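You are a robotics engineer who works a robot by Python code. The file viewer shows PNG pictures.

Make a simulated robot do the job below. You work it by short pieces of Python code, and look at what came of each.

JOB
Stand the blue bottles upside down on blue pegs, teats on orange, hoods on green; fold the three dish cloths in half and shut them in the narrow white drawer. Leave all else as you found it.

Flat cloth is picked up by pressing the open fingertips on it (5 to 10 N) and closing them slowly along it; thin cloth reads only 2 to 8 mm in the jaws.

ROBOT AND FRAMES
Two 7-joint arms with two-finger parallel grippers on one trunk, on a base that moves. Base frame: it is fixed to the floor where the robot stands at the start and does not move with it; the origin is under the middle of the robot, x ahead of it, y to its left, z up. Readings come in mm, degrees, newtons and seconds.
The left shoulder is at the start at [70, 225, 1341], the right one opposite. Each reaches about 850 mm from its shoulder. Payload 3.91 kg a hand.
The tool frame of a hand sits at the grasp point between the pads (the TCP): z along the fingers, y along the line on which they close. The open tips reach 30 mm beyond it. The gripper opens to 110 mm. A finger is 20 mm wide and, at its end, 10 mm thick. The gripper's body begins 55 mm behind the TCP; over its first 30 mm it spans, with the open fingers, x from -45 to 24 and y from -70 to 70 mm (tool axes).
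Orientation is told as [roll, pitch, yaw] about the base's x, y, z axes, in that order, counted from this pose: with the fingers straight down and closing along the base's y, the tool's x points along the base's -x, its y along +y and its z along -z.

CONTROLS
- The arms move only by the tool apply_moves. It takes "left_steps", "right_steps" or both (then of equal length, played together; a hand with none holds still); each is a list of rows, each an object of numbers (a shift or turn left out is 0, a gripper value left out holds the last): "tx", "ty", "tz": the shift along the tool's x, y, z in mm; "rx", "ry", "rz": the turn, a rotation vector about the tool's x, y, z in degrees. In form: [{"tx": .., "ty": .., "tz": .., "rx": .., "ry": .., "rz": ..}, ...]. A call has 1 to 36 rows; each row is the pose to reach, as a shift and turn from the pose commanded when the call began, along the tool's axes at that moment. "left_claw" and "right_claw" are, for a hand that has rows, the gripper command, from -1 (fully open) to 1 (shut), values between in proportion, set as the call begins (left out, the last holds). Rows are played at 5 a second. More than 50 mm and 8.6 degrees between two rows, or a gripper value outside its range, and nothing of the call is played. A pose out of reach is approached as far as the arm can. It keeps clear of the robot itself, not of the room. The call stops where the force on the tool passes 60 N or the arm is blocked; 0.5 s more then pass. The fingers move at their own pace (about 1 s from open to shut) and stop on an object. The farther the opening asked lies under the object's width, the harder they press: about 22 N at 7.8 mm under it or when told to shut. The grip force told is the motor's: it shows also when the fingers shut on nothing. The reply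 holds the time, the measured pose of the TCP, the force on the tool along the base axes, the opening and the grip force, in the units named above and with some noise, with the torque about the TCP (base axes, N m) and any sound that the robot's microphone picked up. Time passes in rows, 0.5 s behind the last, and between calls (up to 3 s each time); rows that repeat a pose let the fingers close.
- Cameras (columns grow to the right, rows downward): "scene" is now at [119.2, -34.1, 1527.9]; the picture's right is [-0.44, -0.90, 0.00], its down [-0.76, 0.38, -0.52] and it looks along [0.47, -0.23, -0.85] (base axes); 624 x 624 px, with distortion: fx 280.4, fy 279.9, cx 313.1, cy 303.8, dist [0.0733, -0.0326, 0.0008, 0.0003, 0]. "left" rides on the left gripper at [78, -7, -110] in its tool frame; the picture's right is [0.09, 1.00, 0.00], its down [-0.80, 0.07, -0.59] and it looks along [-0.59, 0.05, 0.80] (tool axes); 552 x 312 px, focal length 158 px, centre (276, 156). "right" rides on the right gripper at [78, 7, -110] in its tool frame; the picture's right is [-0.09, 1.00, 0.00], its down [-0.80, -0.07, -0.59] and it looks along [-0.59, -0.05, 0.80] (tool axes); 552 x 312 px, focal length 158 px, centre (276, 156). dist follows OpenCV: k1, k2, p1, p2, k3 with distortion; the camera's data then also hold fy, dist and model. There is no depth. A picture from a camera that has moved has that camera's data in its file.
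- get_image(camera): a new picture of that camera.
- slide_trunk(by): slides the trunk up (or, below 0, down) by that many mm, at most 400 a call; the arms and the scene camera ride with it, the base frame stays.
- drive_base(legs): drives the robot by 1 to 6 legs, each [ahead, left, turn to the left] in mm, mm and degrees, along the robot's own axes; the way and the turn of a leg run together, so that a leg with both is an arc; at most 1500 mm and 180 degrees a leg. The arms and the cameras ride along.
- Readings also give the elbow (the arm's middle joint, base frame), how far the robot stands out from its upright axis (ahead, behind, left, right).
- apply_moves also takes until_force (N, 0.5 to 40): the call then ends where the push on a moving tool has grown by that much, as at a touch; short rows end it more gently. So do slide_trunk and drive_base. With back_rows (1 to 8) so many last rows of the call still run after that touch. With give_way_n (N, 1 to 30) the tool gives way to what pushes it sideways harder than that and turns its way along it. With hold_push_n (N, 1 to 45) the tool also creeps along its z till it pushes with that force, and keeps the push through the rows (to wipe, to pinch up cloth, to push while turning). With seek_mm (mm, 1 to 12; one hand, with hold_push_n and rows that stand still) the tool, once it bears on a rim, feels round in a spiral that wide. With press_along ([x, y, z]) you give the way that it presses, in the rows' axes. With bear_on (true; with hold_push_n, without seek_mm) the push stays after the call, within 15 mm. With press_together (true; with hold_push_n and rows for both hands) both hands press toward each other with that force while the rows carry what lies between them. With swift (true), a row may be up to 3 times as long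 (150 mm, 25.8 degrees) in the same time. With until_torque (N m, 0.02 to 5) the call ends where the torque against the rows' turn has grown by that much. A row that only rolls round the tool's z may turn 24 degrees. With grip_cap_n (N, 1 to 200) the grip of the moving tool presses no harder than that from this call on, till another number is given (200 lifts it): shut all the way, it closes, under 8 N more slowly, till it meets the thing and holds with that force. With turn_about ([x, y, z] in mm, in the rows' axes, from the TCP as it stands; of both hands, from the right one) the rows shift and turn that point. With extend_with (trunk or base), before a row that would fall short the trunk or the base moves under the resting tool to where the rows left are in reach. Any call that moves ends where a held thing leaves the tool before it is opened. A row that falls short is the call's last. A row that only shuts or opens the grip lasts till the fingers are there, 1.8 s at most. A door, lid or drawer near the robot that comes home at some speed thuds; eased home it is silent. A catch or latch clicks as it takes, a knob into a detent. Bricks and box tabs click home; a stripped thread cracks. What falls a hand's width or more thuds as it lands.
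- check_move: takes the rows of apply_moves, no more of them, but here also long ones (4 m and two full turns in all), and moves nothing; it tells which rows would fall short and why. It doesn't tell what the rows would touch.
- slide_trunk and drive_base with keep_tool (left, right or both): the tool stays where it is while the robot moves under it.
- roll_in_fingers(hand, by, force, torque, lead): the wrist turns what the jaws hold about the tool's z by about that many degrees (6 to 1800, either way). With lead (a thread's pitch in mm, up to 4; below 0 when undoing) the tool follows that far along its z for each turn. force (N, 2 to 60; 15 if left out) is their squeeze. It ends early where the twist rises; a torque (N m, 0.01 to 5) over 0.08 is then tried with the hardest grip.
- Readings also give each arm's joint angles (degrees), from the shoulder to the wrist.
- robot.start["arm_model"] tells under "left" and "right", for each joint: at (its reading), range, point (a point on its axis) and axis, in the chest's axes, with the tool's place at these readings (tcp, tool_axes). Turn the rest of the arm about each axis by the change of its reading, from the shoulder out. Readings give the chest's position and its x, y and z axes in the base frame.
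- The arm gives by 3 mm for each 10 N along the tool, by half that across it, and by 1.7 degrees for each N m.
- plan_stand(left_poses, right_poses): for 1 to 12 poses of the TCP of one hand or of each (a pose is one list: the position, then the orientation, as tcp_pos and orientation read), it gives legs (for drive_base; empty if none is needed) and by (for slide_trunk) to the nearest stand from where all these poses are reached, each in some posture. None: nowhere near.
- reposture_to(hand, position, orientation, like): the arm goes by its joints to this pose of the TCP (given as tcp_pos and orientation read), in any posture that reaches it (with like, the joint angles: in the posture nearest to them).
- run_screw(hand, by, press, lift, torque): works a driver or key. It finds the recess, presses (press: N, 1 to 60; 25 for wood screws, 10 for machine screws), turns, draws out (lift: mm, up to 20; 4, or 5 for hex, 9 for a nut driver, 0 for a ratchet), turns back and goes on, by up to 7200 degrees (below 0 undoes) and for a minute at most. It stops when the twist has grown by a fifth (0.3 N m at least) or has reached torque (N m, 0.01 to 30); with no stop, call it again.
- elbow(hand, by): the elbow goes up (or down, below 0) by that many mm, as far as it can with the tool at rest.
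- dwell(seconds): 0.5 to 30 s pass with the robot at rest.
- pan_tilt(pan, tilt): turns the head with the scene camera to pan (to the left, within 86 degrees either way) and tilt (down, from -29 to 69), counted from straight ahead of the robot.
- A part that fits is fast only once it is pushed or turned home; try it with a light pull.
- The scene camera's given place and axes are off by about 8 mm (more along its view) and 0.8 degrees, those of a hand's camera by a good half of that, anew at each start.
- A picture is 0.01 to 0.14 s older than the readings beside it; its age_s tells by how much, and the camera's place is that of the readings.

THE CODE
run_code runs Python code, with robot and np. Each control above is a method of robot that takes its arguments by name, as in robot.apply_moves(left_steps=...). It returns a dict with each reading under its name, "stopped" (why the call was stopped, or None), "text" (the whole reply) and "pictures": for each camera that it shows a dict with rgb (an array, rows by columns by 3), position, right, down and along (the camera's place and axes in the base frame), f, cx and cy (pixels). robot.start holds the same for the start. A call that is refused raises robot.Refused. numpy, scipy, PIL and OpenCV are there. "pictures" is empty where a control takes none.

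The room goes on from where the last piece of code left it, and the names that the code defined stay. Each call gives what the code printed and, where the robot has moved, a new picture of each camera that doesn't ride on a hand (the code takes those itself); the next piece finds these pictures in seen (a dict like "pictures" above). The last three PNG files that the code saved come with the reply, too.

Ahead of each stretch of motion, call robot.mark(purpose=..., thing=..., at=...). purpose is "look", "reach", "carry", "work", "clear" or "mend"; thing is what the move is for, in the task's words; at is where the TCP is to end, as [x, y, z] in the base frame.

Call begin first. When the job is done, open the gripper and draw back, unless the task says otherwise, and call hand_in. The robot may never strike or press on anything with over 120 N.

Request:
begin()

```text
The code runs in /workdir/runs/start0.
clock: 0.0
left_tcp_pos: [307.2, -2.2, 842.4]
left_orientation: [0.1, 0.1, 0.0]
left_ft_force: [0.0, 0.0, 0.0]
left_moment: [0.0, 0.0, 0.0]
left_width: 109.9
left_grip_force: 0.0
left_joint angles: [-7.1, 7.3, -44.6, 102.0, 4.6, -91.8, 40.5]
left_elbow: [47.0, 249.0, 1042.0]
right_tcp_pos: [318.2, -372.5, 849.8]
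right_orientation: [0.0, 0.1, 0.2]
right_ft_force: [0.0, 0.0, 0.0]
right_moment: [0.0, 0.0, 0.0]
right_width: 109.9
right_grip_force: 0.0
right_joint angles: [-11.6, -11.6, 39.3, 108.4, -34.2, -92.5, -6.7]
right_elbow: [25.0, -177.0, 1047.0]
trunk travel left (down, up): [-836.0, 104.0]
robot x, y, heading: [-0.3, -4.2, -0.2]
stands out: [360.0, 260.0, 320.0, 440.0]
chest position: [2.5, -1.1, 1340.5]
chest axes: [[1.0, 0.0, -0.0019], [0.0, 1.0, 0.0008], [0.0019, -0.0008, 1.0]]
head pan, tilt: [-26.3, 58.3]
at 0 s; pictures: scene
```

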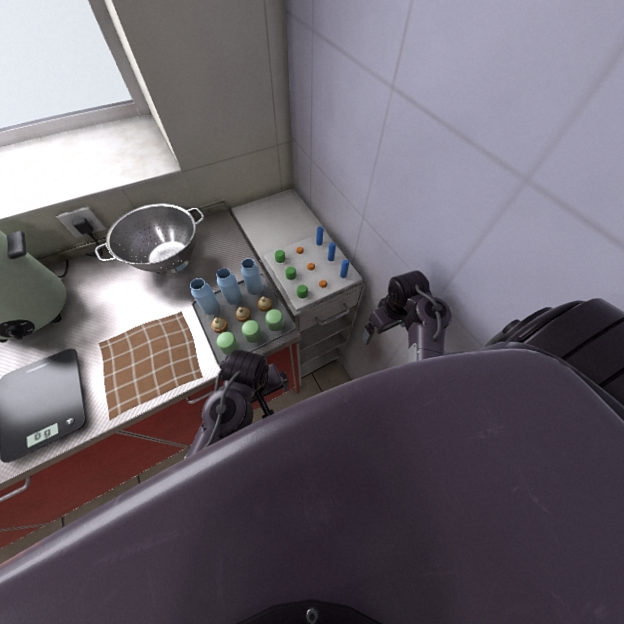

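```python
import numpy as np, cv2, json
from PIL import Image
print(robot.start.keys())
for k,v in robot.start.items():
    if k not in('pictures','text'): print(k, v)
P={}
for c in ['scene','left','right']:
    r=robot.get_image(camera=c)
    p=r['pictures'][c]; P[c]=p
    print({k:v for k,v in p.items() if k!='rgb'}, p['rgb'].shape)
    im=Image.fromarray(p['rgb']); im=im.resize((im.width*2,im.height*2),Image.LANCZOS); im.save(f'{c}.png')
```

```text
dict_keys(['stopped', 'text', 'clock', 'left_tcp_pos', 'left_orientation', 'left_ft_force', 'left_moment', 'left_width', 'left_grip_force', 'left_joint angles', 'left_elbow', 'right_tcp_pos', 'right_orientation', 'right_ft_force', 'right_moment', 'right_width', 'right_grip_force', 'right_joint angles', 'right_elbow', 'trunk travel left (down, up)', 'robot x, y, heading', 'stands out', 'chest position', 'chest axes', 'head pan, tilt', 'pictures', 'arm_model'])
stopped None
clock 0.0
left_tcp_pos [307.2, -2.2, 842.4]
left_orientation [0.1, 0.1, 0.0]
left_ft_force [0.0, 0.0, 0.0]
left_moment [0.0, 0.0, 0.0]
left_width 109.9
left_grip_force 0.0
left_joint angles [-7.1, 7.3, -44.6, 102.0, 4.6, -91.8, 40.5]
left_elbow [47.0, 249.0, 1042.0]
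right_tcp_pos [318.2, -372.5, 849.8]
right_orientation [0.0, 0.1, 0.2]
right_ft_force [0.0, 0.0, 0.0]
right_moment [0.0, 0.0, 0.0]
right_width 109.9
right_grip_force 0.0
right_joint angles [-11.6, -11.6, 39.3, 108.4, -34.2, -92.5, -6.7]
right_elbow [25.0, -177.0, 1047.0]
trunk travel left (down, up) [-836.0, 104.0]
robot x, y, heading [-0.3, -4.2, -0.2]
stands out [360.0, 260.0, 320.0, 440.0]
chest position [2.5, -1.1, 1340.5]
chest axes [[1.0, 0.0, -0.0019], [0.0, 1.0, 0.0008], [0.0019, -0.0008, 1.0]]
head pan, tilt [-26.3, 58.3]
arm_model {'left': {'at': [-7.13, 7.32, -44.63, 102.0, 4.64, -91.79, 40.51], 'range': [[-66.0, 170.0], [-23.0, 147.0], [-147.0, 147.0], [2.0, 144.0], [-84.0, 84.0], [-115.0, 115.0], [-172.0, 172.0]], 'point': [[67.5, 156.1, 0.2], [67.5, 226.1, 0.1], [56.6, 237.5, -88.5], [45.0, 250.2, -298.7], [246.6, 48.0, -309.3], [303.6, -0.7, -306.8], [303.7, -0.7, -361.8]], 'axis': [[0.0, -1.0, 0.0008], [0.9925, -0.0001, -0.1223], [0.1213, -0.1267, 0.9845], [-0.7084, -0.7058, -0.0036], [-0.026, 0.021, 0.9994], [-0.649, -0.7608, -0.0009], [-0.0022, 0.0008, 1.0]], 'slides': [False, False, False, False, False, False, False], 'tcp': [304.0, -0.8, -496.8], 'tool_axes': [[-1.0, -0.0008, -0.0022], [-0.0008, 1.0, -0.0008], [0.0022, -0.0008, -1.0]]}, 'right': {'at': [-11.61, -11.57, 39.31, 108.37, -34.21, -92.51, -6.67], 'range': [[-66.0, 170.0], [-23.0, 147.0], [-147.0, 147.0], [2.0, 144.0], [-84.0, 84.0], [-115.0, 115.0], [-172.0, 172.0]], 'point': [[67.5, -153.9, 0.4], [67.5, -223.9, 0.5], [49.9, -205.9, -85.9], [23.5, -176.4, -293.1], [240.2, -362.4, -302.1], [314.6, -370.9, -298.7], [314.7, -370.9, -353.7]], 'axis': [[0.0, -1.0, 0.0008], [-0.9799, 0.0002, 0.1995], [-0.1954, 0.1998, -0.9602], [-0.6518, -0.758, -0.0251], [0.0455, -0.0061, -0.9989], [-0.1133, -0.9936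, 0.0009], [0.002, -0.0011, -1.0]], 'slides': [False, False, False, False, False, False, False], 'tcp': [315.0, -371.1, -488.7], 'tool_axes': [[-1.0, -0.0028, -0.002], [-0.0028, 1.0, -0.0011], [0.002, -0.0011, -1.0]]}}
{'position': array([ 119.2,  -34.1, 1527.9]), 'right': array([-4.436e-01, -8.962e-01,  1.000e-04]), 'down': array([-0.7635,  0.3779, -0.5237]), 'along': array([ 0.4694, -0.2324, -0.8519]), 'f': 280.4, 'cx': 313.1, 'cy': 303.8, 'fy': 279.9, 'dist': array([ 0.0733, -0.0326,  0.0008,  0.0003,  0.    ]), 'model': 'radial', 'age_s': 0.085} (624, 624, 3)
{'position': array([229.3,  -9.2, 952.4]), 'right': array([-0.0888,  0.996 ,  0.0013]), 'down': array([0.8021, 0.0708, 0.593 ]), 'along': array([ 0.5905,  0.0537, -0.8052]), 'f': 157.9, 'cx': 276.0, 'cy': 156.0, 'age_s': 0.095} (312, 552, 3)
{'position': array([ 241. , -366.3,  959.3]), 'right': array([8.520e-02, 9.964e-01, 4.000e-04]), 'down': array([ 0.8026, -0.0688,  0.5926]), 'along': array([ 0.5904, -0.0502, -0.8056]), 'f': 157.9, 'cx': 276.0, 'cy': 156.0, 'age_s': 0.081} (312, 552, 3)
at 0 s; pictures: scene.png, left.png, right.png
```

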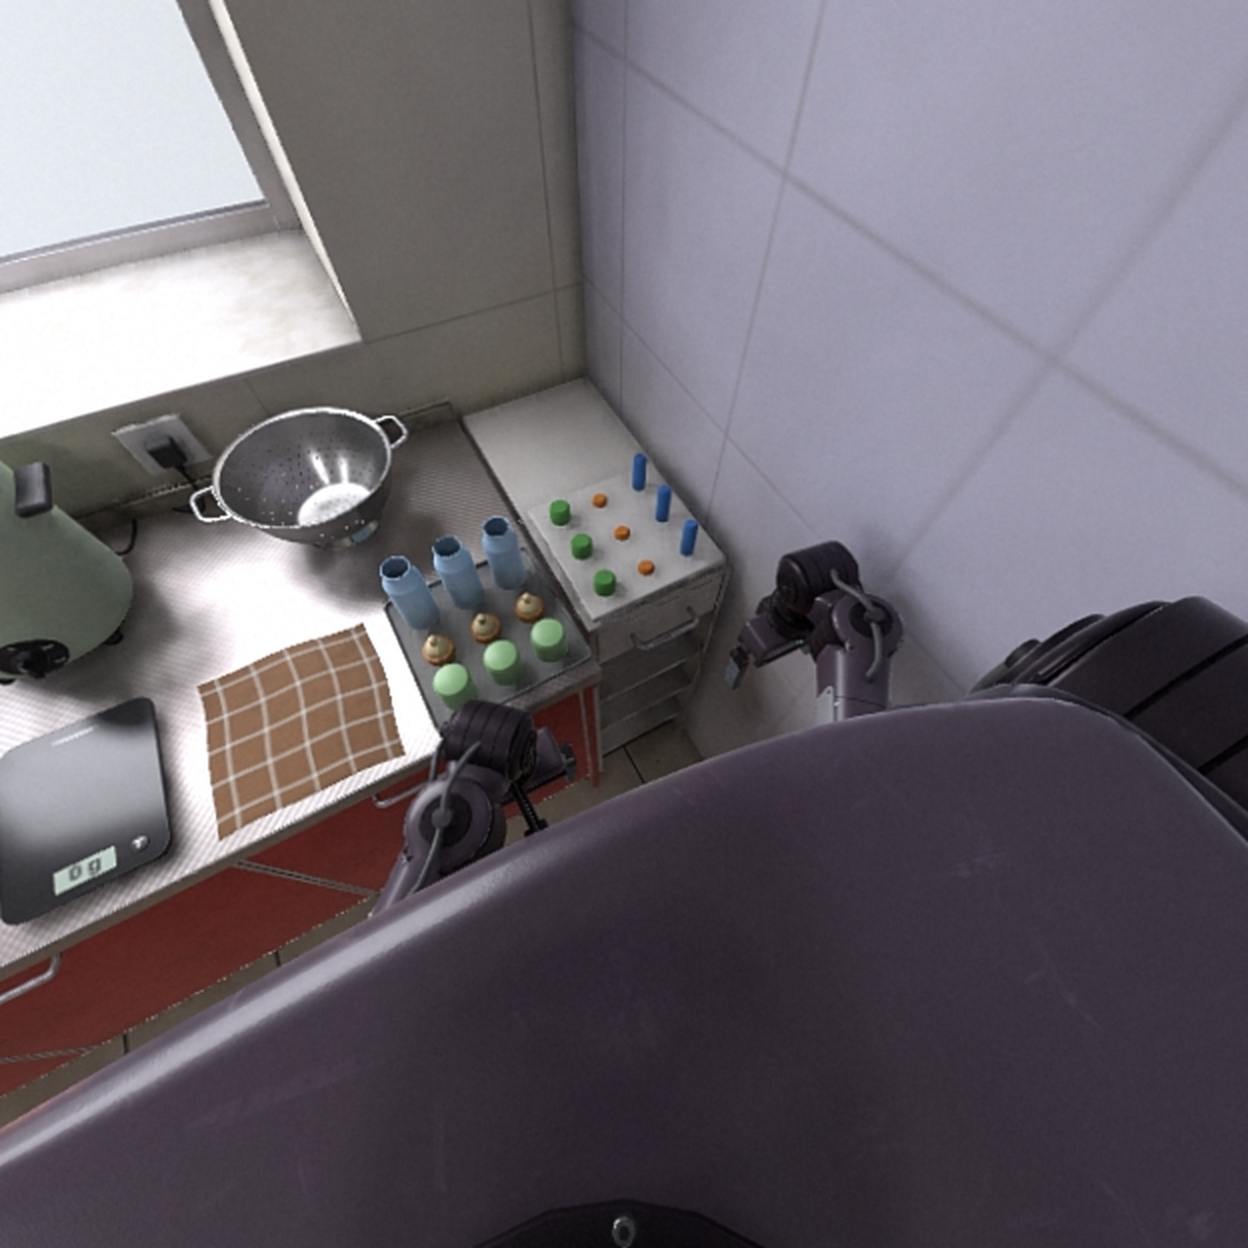

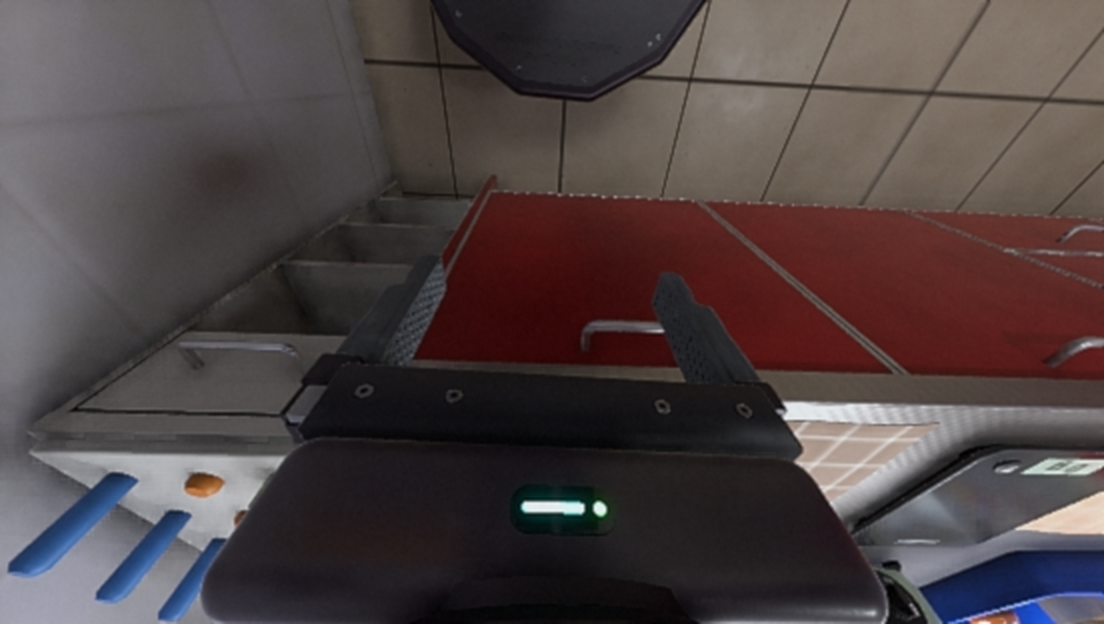

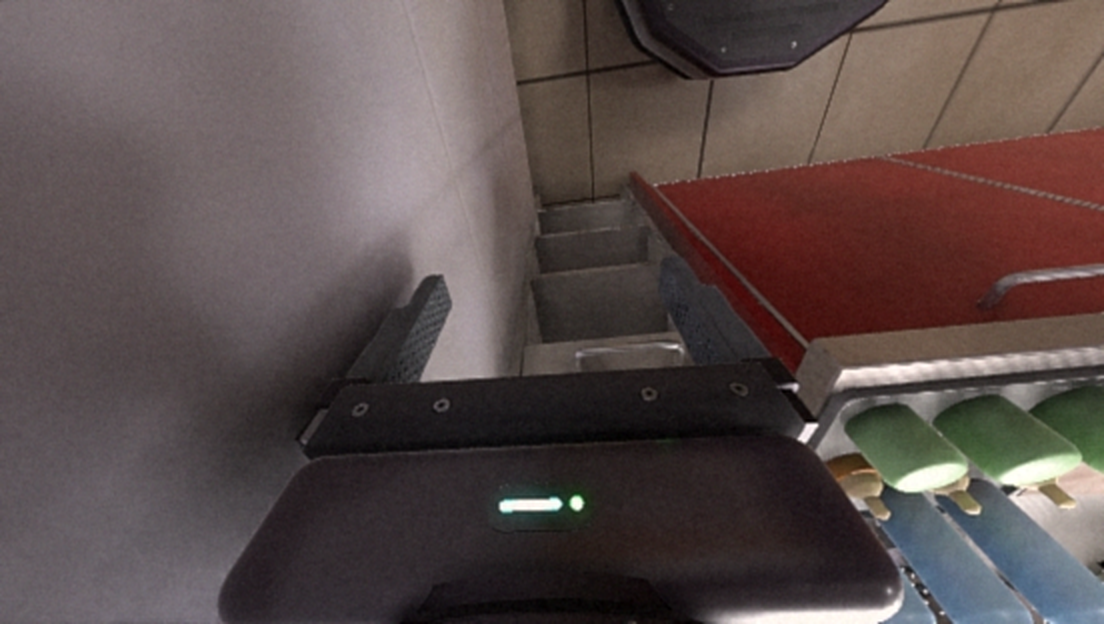

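```python
def crop(p,x0,y0,x1,y1,s,name,grid=None):
    im=Image.fromarray(p['rgb']).crop((x0,y0,x1,y1)).resize((int((x1-x0)*s),int((y1-y0)*s)),Image.BICUBIC)
    if grid:
        from PIL import ImageDraw
        d=ImageDraw.Draw(im)
        for x in range((x0//grid+1)*grid,x1,grid):
            X=(x-x0+0.5)*s; d.line([(X,0),(X,8)],fill=(255,255,0)); d.text((X+2,8),str(x),fill=(255,255,0))
        for y in range((y0//grid+1)*grid,y1,grid):
            Y=(y-y0+0.5)*s; d.line([(0,Y),(8,Y)],fill=(255,255,0)); d.text((10,Y-4),str(y),fill=(255,255,0))
    im.save(name)
S0=P['scene']
crop(S0,170,170,400,400,5,'z1.png',10)
robot.mark(purpose='look',thing='dish cloths',at=[307,-2,842])
r=robot.pan_tilt(pan=30,tilt=45)
print(r['text'])
S1=robot.get_image(camera='scene')['pictures']['scene']
crop(S1,0,0,624,624,2,'s1.png',50)
```

```text
clock: 1.7
left_tcp_pos: [307.0, -2.2, 842.1]
left_orientation: [0.1, 0.1, 0.0]
left_ft_force: [0.7, 0.7, -0.8]
left_moment: [-0.13, 0.11, -0.01]
left_width: 109.9
left_grip_force: 0.0
left_joint angles: [-7.1, 7.3, -44.7, 101.9, 4.7, -91.8, 40.5]
left_elbow: [47.0, 249.0, 1042.0]
right_tcp_pos: [318.2, -372.7, 850.0]
right_orientation: [0.1, 0.2, 0.2]
right_ft_force: [-0.1, -0.1, 0.1]
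right_moment: [-0.02, -0.16, -0.07]
right_width: 109.9
right_grip_force: 0.1
right_joint angles: [-11.5, -11.6, 39.4, 108.3, -34.2, -92.6, -6.8]
right_elbow: [26.0, -177.0, 1047.0]
trunk travel left (down, up): [-836.0, 104.0]
robot x, y, heading: [-0.3, -4.2, -0.2]
stands out: [360.0, 260.0, 320.0, 440.0]
chest position: [2.5, -1.1, 1340.5]
chest axes: [[1.0, 0.0, -0.0019], [0.0, 1.0, 0.0008], [0.0019, -0.0008, 1.0]]
head pan, tilt: [30.0, 45.1]
at 2 s; pictures: scene, z1.png, s1.png
```

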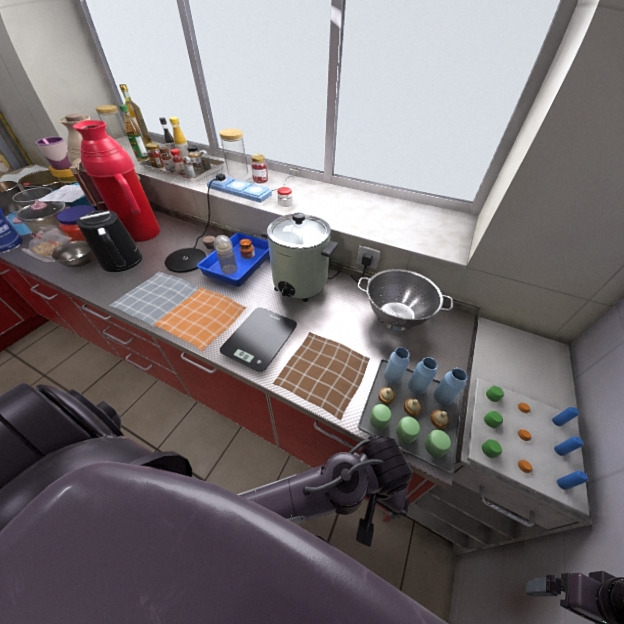

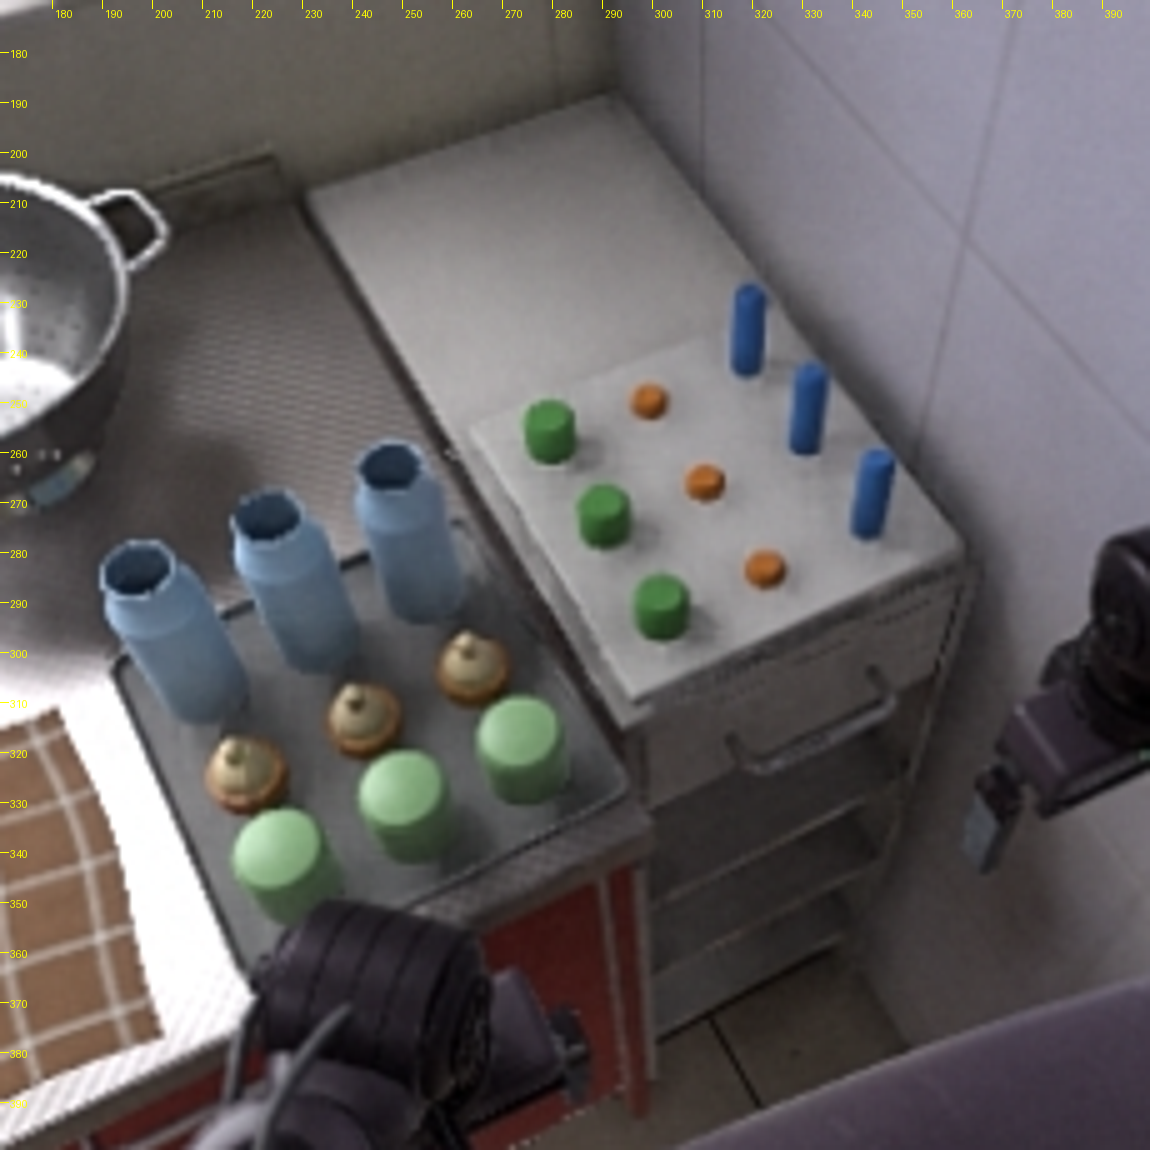

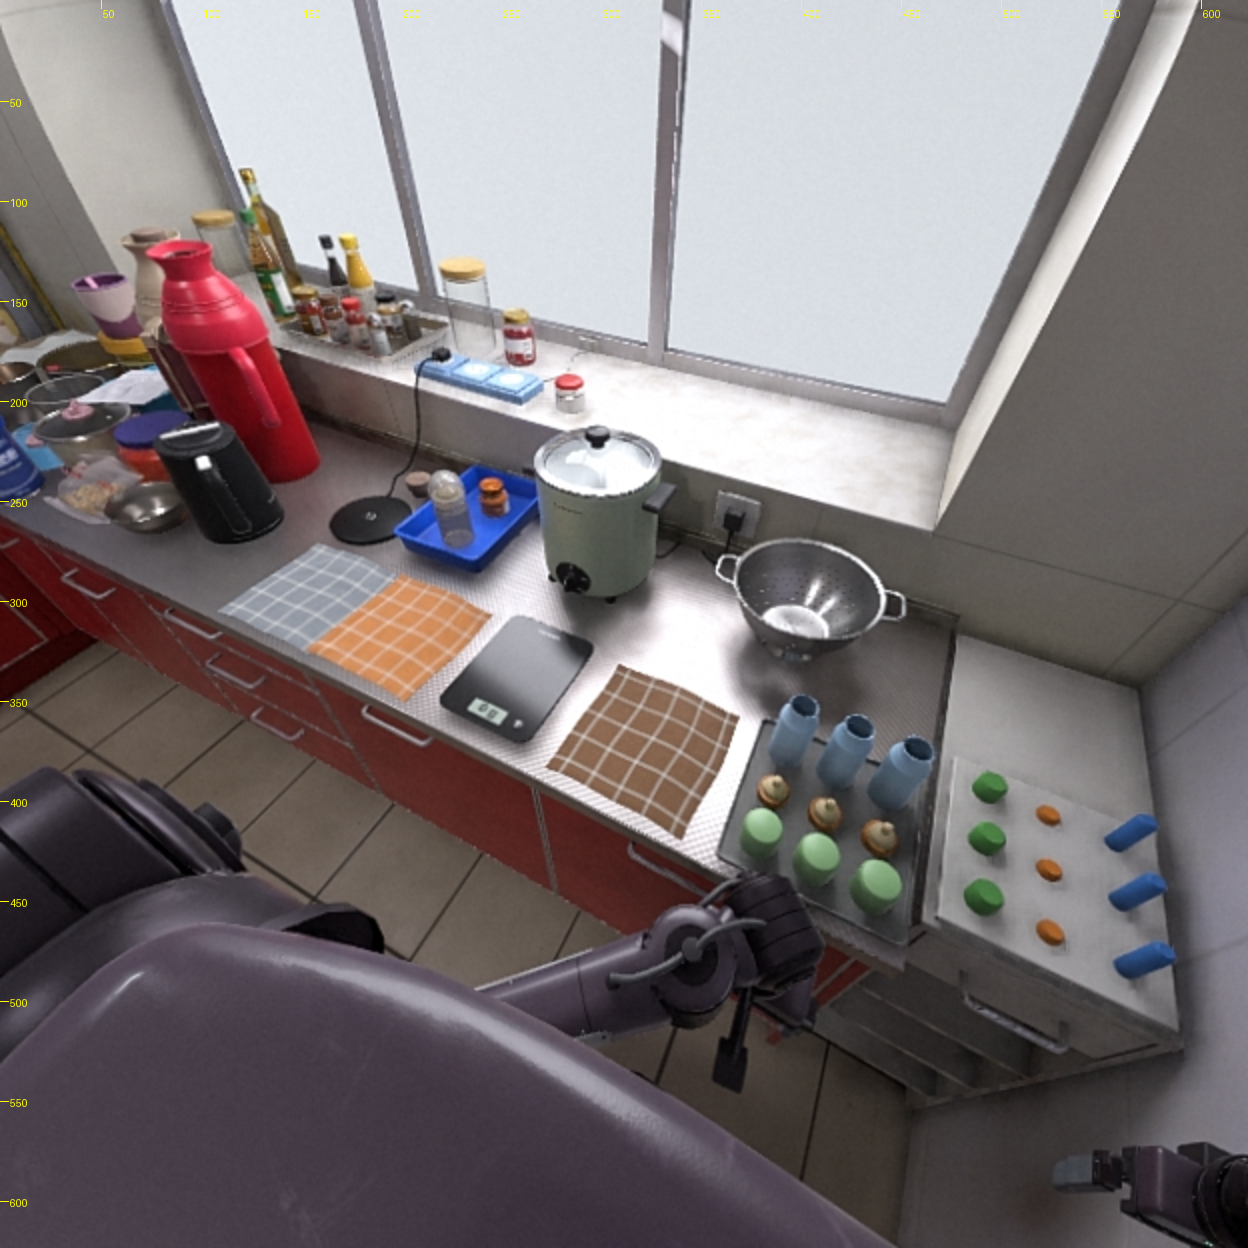

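```python
from scipy.spatial.transform import Rotation as Rot
from scipy.optimize import least_squares
def Kof(p): return np.array([[p['f'],0,p['cx']],[0,p.get('fy',p['f']),p['cy']],[0,0,1.]])
def Rof(p):
    M=np.array([p['right'],p['down'],p['along']]).T
    U,_,Vt=np.linalg.svd(M); return U@Vt
def ray(p,u,v):
    d=p.get('dist',None)
    if d is None: x=(u-p['cx'])/p['f']; y=(v-p['cy'])/p['f']
    else:
        x,y=cv2.undistortPointsIter(np.array([[[u,v]]],float),Kof(p),np.array(d,float),None,None,(3,100,1e-10))[0,0]
    w=Rof(p)@np.array([x,y,1.]); return w/np.linalg.norm(w)
def proj(p,X):
    X=np.atleast_2d(np.array(X,float)); c=(X-p['position'])@Rof(p)
    x=c[:,0]/c[:,2]; y=c[:,1]/c[:,2]
    d=p.get('dist',None)
    if d is not None:
        r2=x*x+y*y; k=1+d[0]*r2+d[1]*r2*r2+d[4]*r2**3
        x,y=x*k+2*d[2]*x*y+d[3]*(r2+2*x*x), y*k+d[2]*(r2+2*y*y)+2*d[3]*x*y
    o=np.stack([p['f']*x+p['cx'],p.get('fy',p['f'])*y+p['cy']],1)
    return o[0] if len(o)==1 else o
def onz(p,u,v,z):
    d=ray(p,u,v); return p['position']+d*(z-p['position'][2])/d[2]
def onplane(p,u,v,ax,val):
    d=ray(p,u,v); return p['position']+d*(val-p['position'][ax])/d[ax]
def tri(obs):
    A=np.zeros((3,3)); b=np.zeros(3)
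    for p,u,v in obs:
        d=ray(p,u,v); M=np.eye(3)-np.outer(d,d); A+=M; b+=M@p['position']
    X=np.linalg.solve(A,b)
    return X,[np.round(proj(p,X)-[u,v],1) for p,u,v in obs]
np.set_printoptions(precision=1,suppress=True,linewidth=160)
print({k:v for k,v in S1.items() if k!='rgb'})
crop(S1,350,320,610,560,5,'a.png',10)
crop(P['left'],0,130,200,312,6,'b.png',10)
crop(P['right'],250,130,552,312,4,'c.png',10)
```

```text
{'position': array([ 129.7,   43. , 1546.8]), 'right': array([ 0.5, -0.9, -0. ]), 'down': array([-0.6, -0.4, -0.7]), 'along': array([ 0.6,  0.4, -0.7]), 'f': 280.4, 'cx': 313.1, 'cy': 303.8, 'fy': 279.9, 'dist': array([ 0.1, -0. ,  0. ,  0. ,  0. ]), 'model': 'radial', 'age_s': 0.076}
at 2 s; pictures: a.png, b.png, c.png
```

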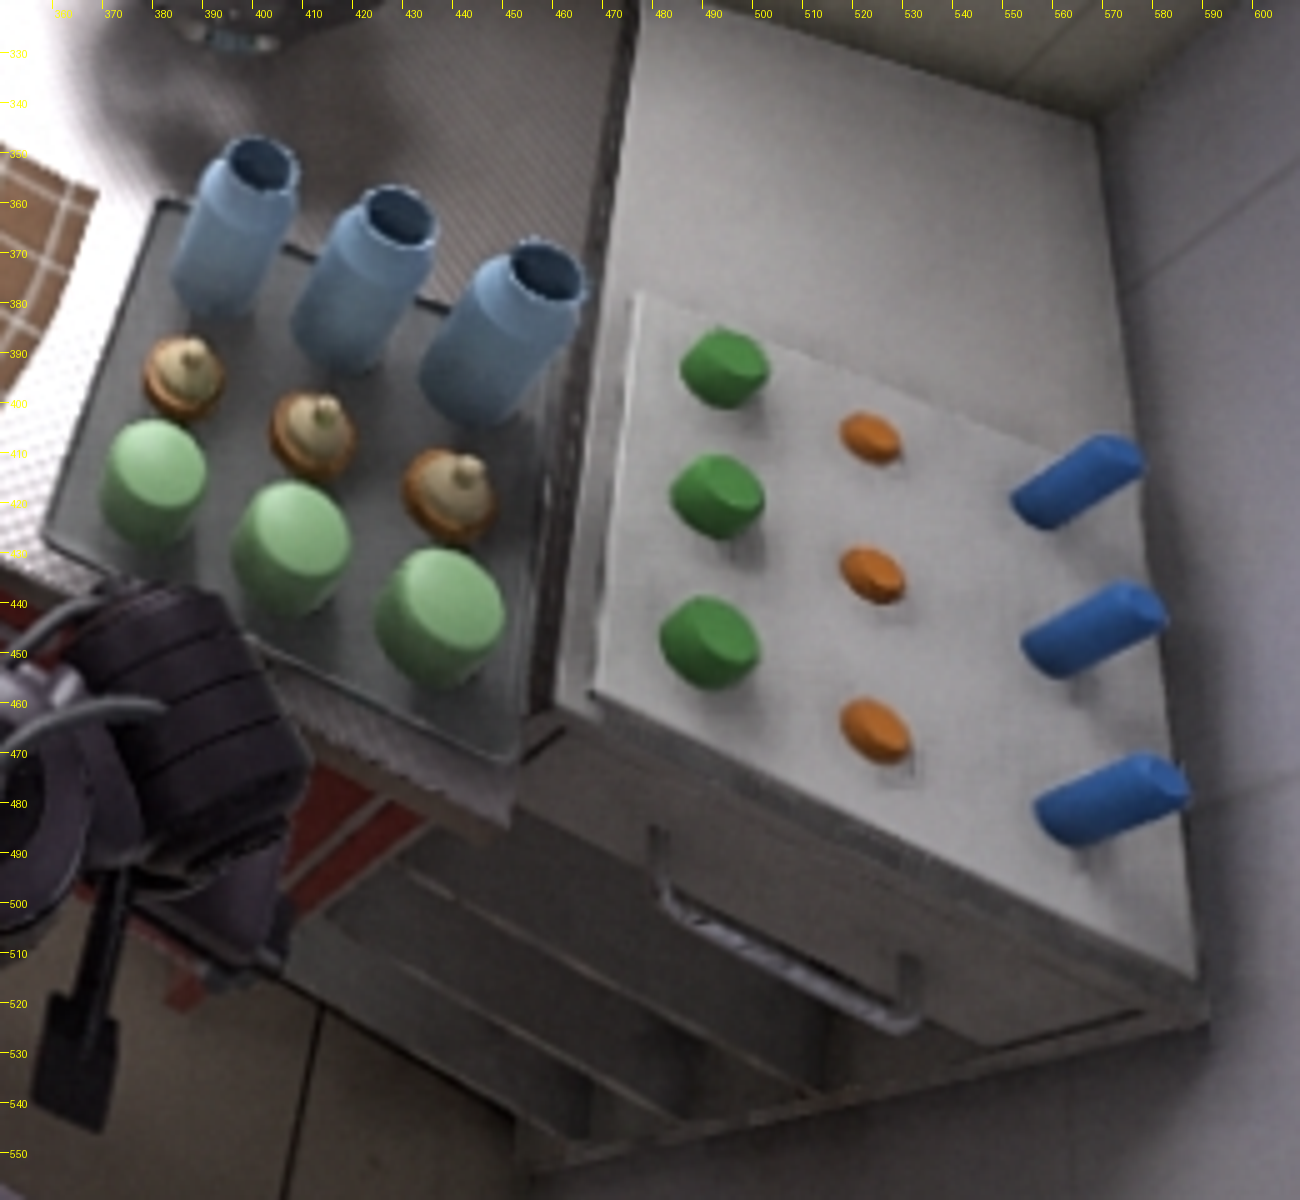

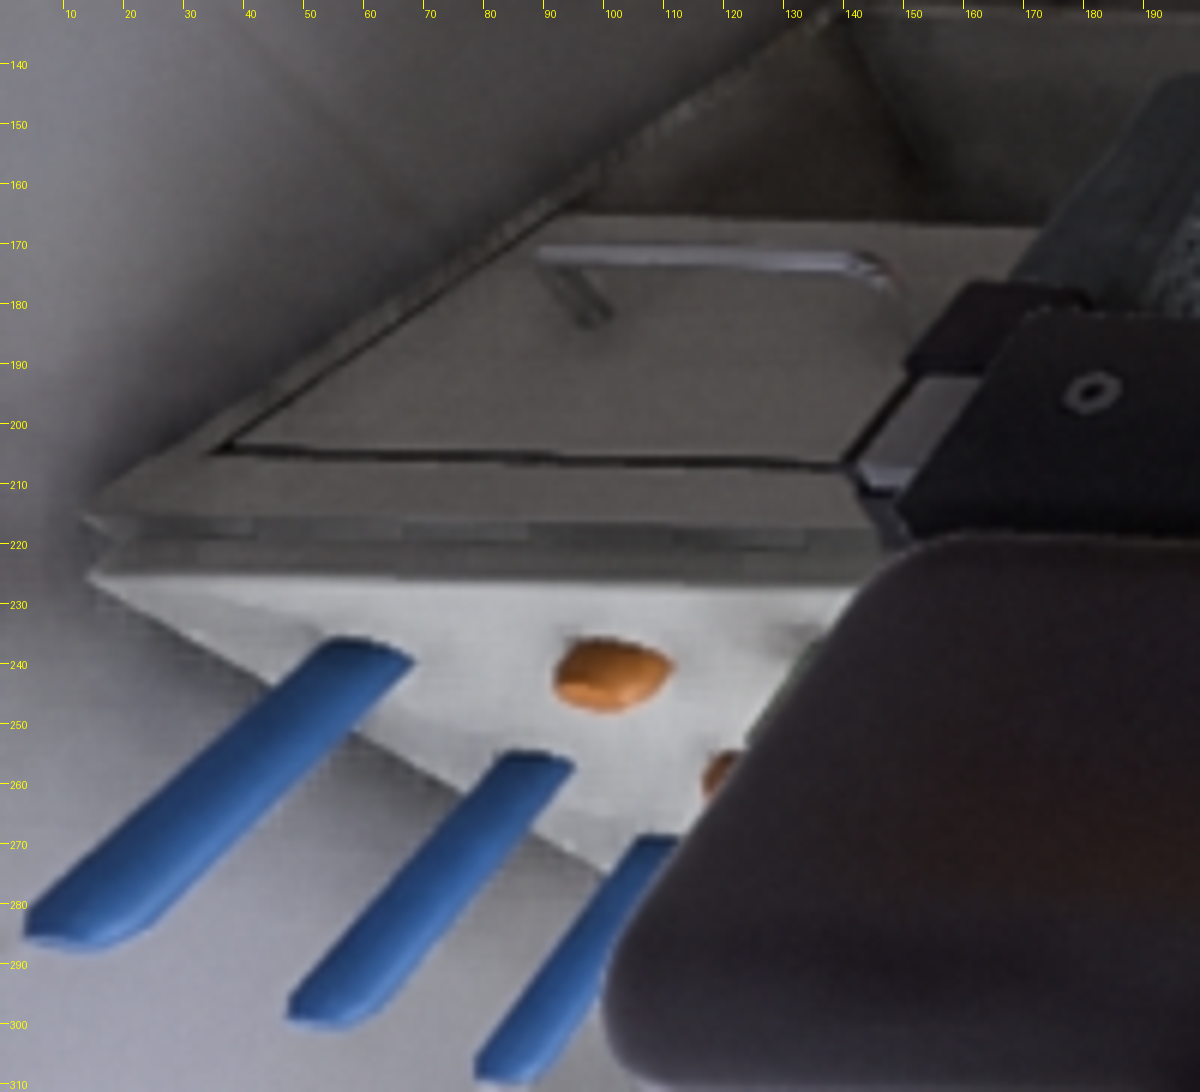

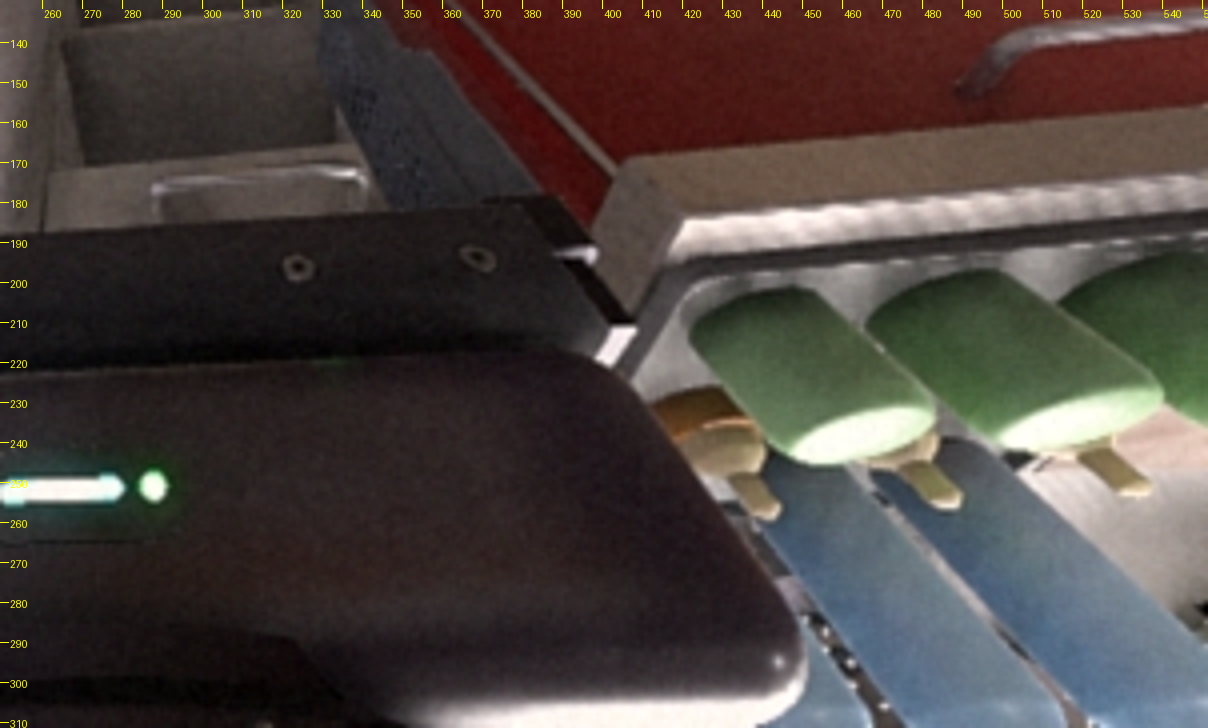

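```python
L0=P['left'];R0=P['right']
def z1(X,Y): return (S0,170+X/5-.5,170+Y/5-.5)
def a_(X,Y): return (S1,350+X/5-.5,320+Y/5-.5)
def b_(X,Y): return (L0,X/6-.5,130+Y/6-.5)
def c_(X,Y): return (R0,250+X/4-.5,130+Y/4-.5)
pts={'blue1 top':[z1(877,458),a_(1163,778),b_(85,930)],
'blue1 base':[z1(867,528),a_(1068,820),b_(362,660)],
'blue2 top':[z1(812,372),a_(1140,605),b_(335,1012)],
'blue2 base':[z1(805,443),a_(1053,652),b_(535,765)],
'blue3 top':[z1(750,293),a_(1118,456),b_(512,1070)],
'or1':[z1(765,567),a_(877,732),b_(612,680)],
'teatR':[z1(467,640),a_(468,467),c_(765,510)],
'teatM':[z1(355,692),a_(325,408),c_(945,498)],
'teatL':[z1(233,746),a_(192,348),c_(1135,488)],
'hoodR':[z1(520,730),a_(447,600),c_(862,435)],
'hoodM':[z1(402,787),a_(297,530),c_(1080,420)],
'rack fr corner':[z1(963,543),a_(1198,978),b_(88,577)],
'handle R':[z1(890,706),a_(915,1022),b_(540,255),c_(157,187)],
'handle L':[z1(757,768),a_(665,897),b_(885,268),c_(360,176)],
'handleR foot':[z1(873,670),a_(908,958),b_(597,320)],
'counter corner':[z1(645,825),a_(508,825),c_(683,218)],
'drawer top right':[a_(1143,1012),b_(215,450)],
'drawer bot right':[a_(990,1047),b_(570,212)],
}
for k,o in pts.items():
    X,e=tri(o); print(k,X,e)
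```

```text
blue1 top [ 555.5 -356.3  879.3] [array([0.4, 3.9]), array([7.3, 1.2]), array([8.1, 2.9])]
blue1 base [ 552.6 -354.8  817.1] [array([0.4, 3.4]), array([6.5, 2. ]), array([6.7, 3.3])]
blue2 top [ 633.7 -354.4  878. ] [array([0.2, 3.9]), array([7.7, 0.8]), array([6.6, 2. ])]
blue2 base [ 632.8 -354.1  814.2] [array([0.5, 3.4]), array([7. , 1.7]), array([6.3, 2.6])]
blue3 top [ 711.4 -351.5  877. ] [array([0.3, 4. ]), array([7.8, 0.4]), array([5.8, 1.6])]
or1 [ 550.7 -281.7  820.1] [array([0.5, 3.9]), array([6.8, 1.1]), array([6.3, 2.9])]
teatR [578.8 -93.8 835.1] [array([-1.4,  2.7]), array([ 5.1, -1.7]), array([ 1.1, -2.2])]
teatM [572.3 -23.2 836.1] [array([-1.7,  3.1]), array([ 4.8, -1.6]), array([ 0.7, -1.7])]
teatL [567.8  48.3 837.4] [array([-2. ,  3.3]), array([ 4.3, -1.4]), array([ 0.3, -1.1])]
hoodR [506.4 -97.8 837.8] [array([-1.5,  3.2]), array([ 5.4, -1.9]), array([ 0.9, -2. ])]
hoodM [500.7 -27.  839.1] [array([-1.6,  3.4]), array([ 4.6, -1.8]), array([ 0.5, -1.3])]
rack fr corner [ 515.1 -401.9  815.3] [array([0.3, 4. ]), array([6.7, 1.3]), array([6.9, 3.8])]
handle R [ 481.8 -350.9  712.6] [array([2.4, 2.2]), array([7.8, 3.4]), array([9.5, 1.6]), array([3.9, 1.1])]
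handle L [ 481.7 -246.   709.2] [array([1.1, 2.7]), array([7. , 1.1]), array([6.1, 1.5]), array([ 2.1, -0.3])]
handleR foot [ 501.5 -337.7  729.1] [array([-0.1,  3.9]), array([6.8, 2.3]), array([5.1, 3.8])]
counter corner [ 448.  -148.6  779.4] [array([-0.2,  2.8]), array([ 3. , -2.4]), array([ 0.3, -0.5])]
drawer top right [ 493.4 -388.1  787.5] [array([1.9, 4.2]), array([4.7, 2.8])]
drawer bot right [ 491.2 -381.8  685.6] [array([1.6, 4.1]), array([3.2, 2.7])]
at 2 s; pictures: none, as the robot has not moved
```

```python
def snap(c,n=6):
    ims=[];pos=[];ax=[]
    for i in range(n):
        r=robot.get_image(camera=c); p=r['pictures'][c]; ims.append(p['rgb'].astype(np.float32)); pos.append(p['position']); ax.append([p['right'],p['down'],p['along']])
    q=dict(p); q['rgb']=np.clip(np.mean(ims,0)+.5,0,255).astype(np.uint8); q['position']=np.mean(pos,0)
    q['right'],q['down'],q['along']=np.mean(ax,0); q['cam']=c
    q['r']={k:v for k,v in r.items() if k not in('pictures','text')}
    return q
S1=snap('scene',8);L1=snap('left',8);R1=snap('right',8)
S0['cam']='scene'
print(S1['r'].keys())
def gam(p,g=0.6):
    q=dict(p); q['rgb']=(255*(p['rgb']/255.)**g).astype(np.uint8); return q
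crop(gam(L1),0,0,552,312,2.6,'a.png',20)
crop(gam(R1),0,0,552,312,2.6,'b.png',20)
crop(gam(S1),300,400,624,624,4,'c.png',10)
```

```text
dict_keys(['stopped', 'taken'])
at 2 s; pictures: a.png, b.png, c.png
```

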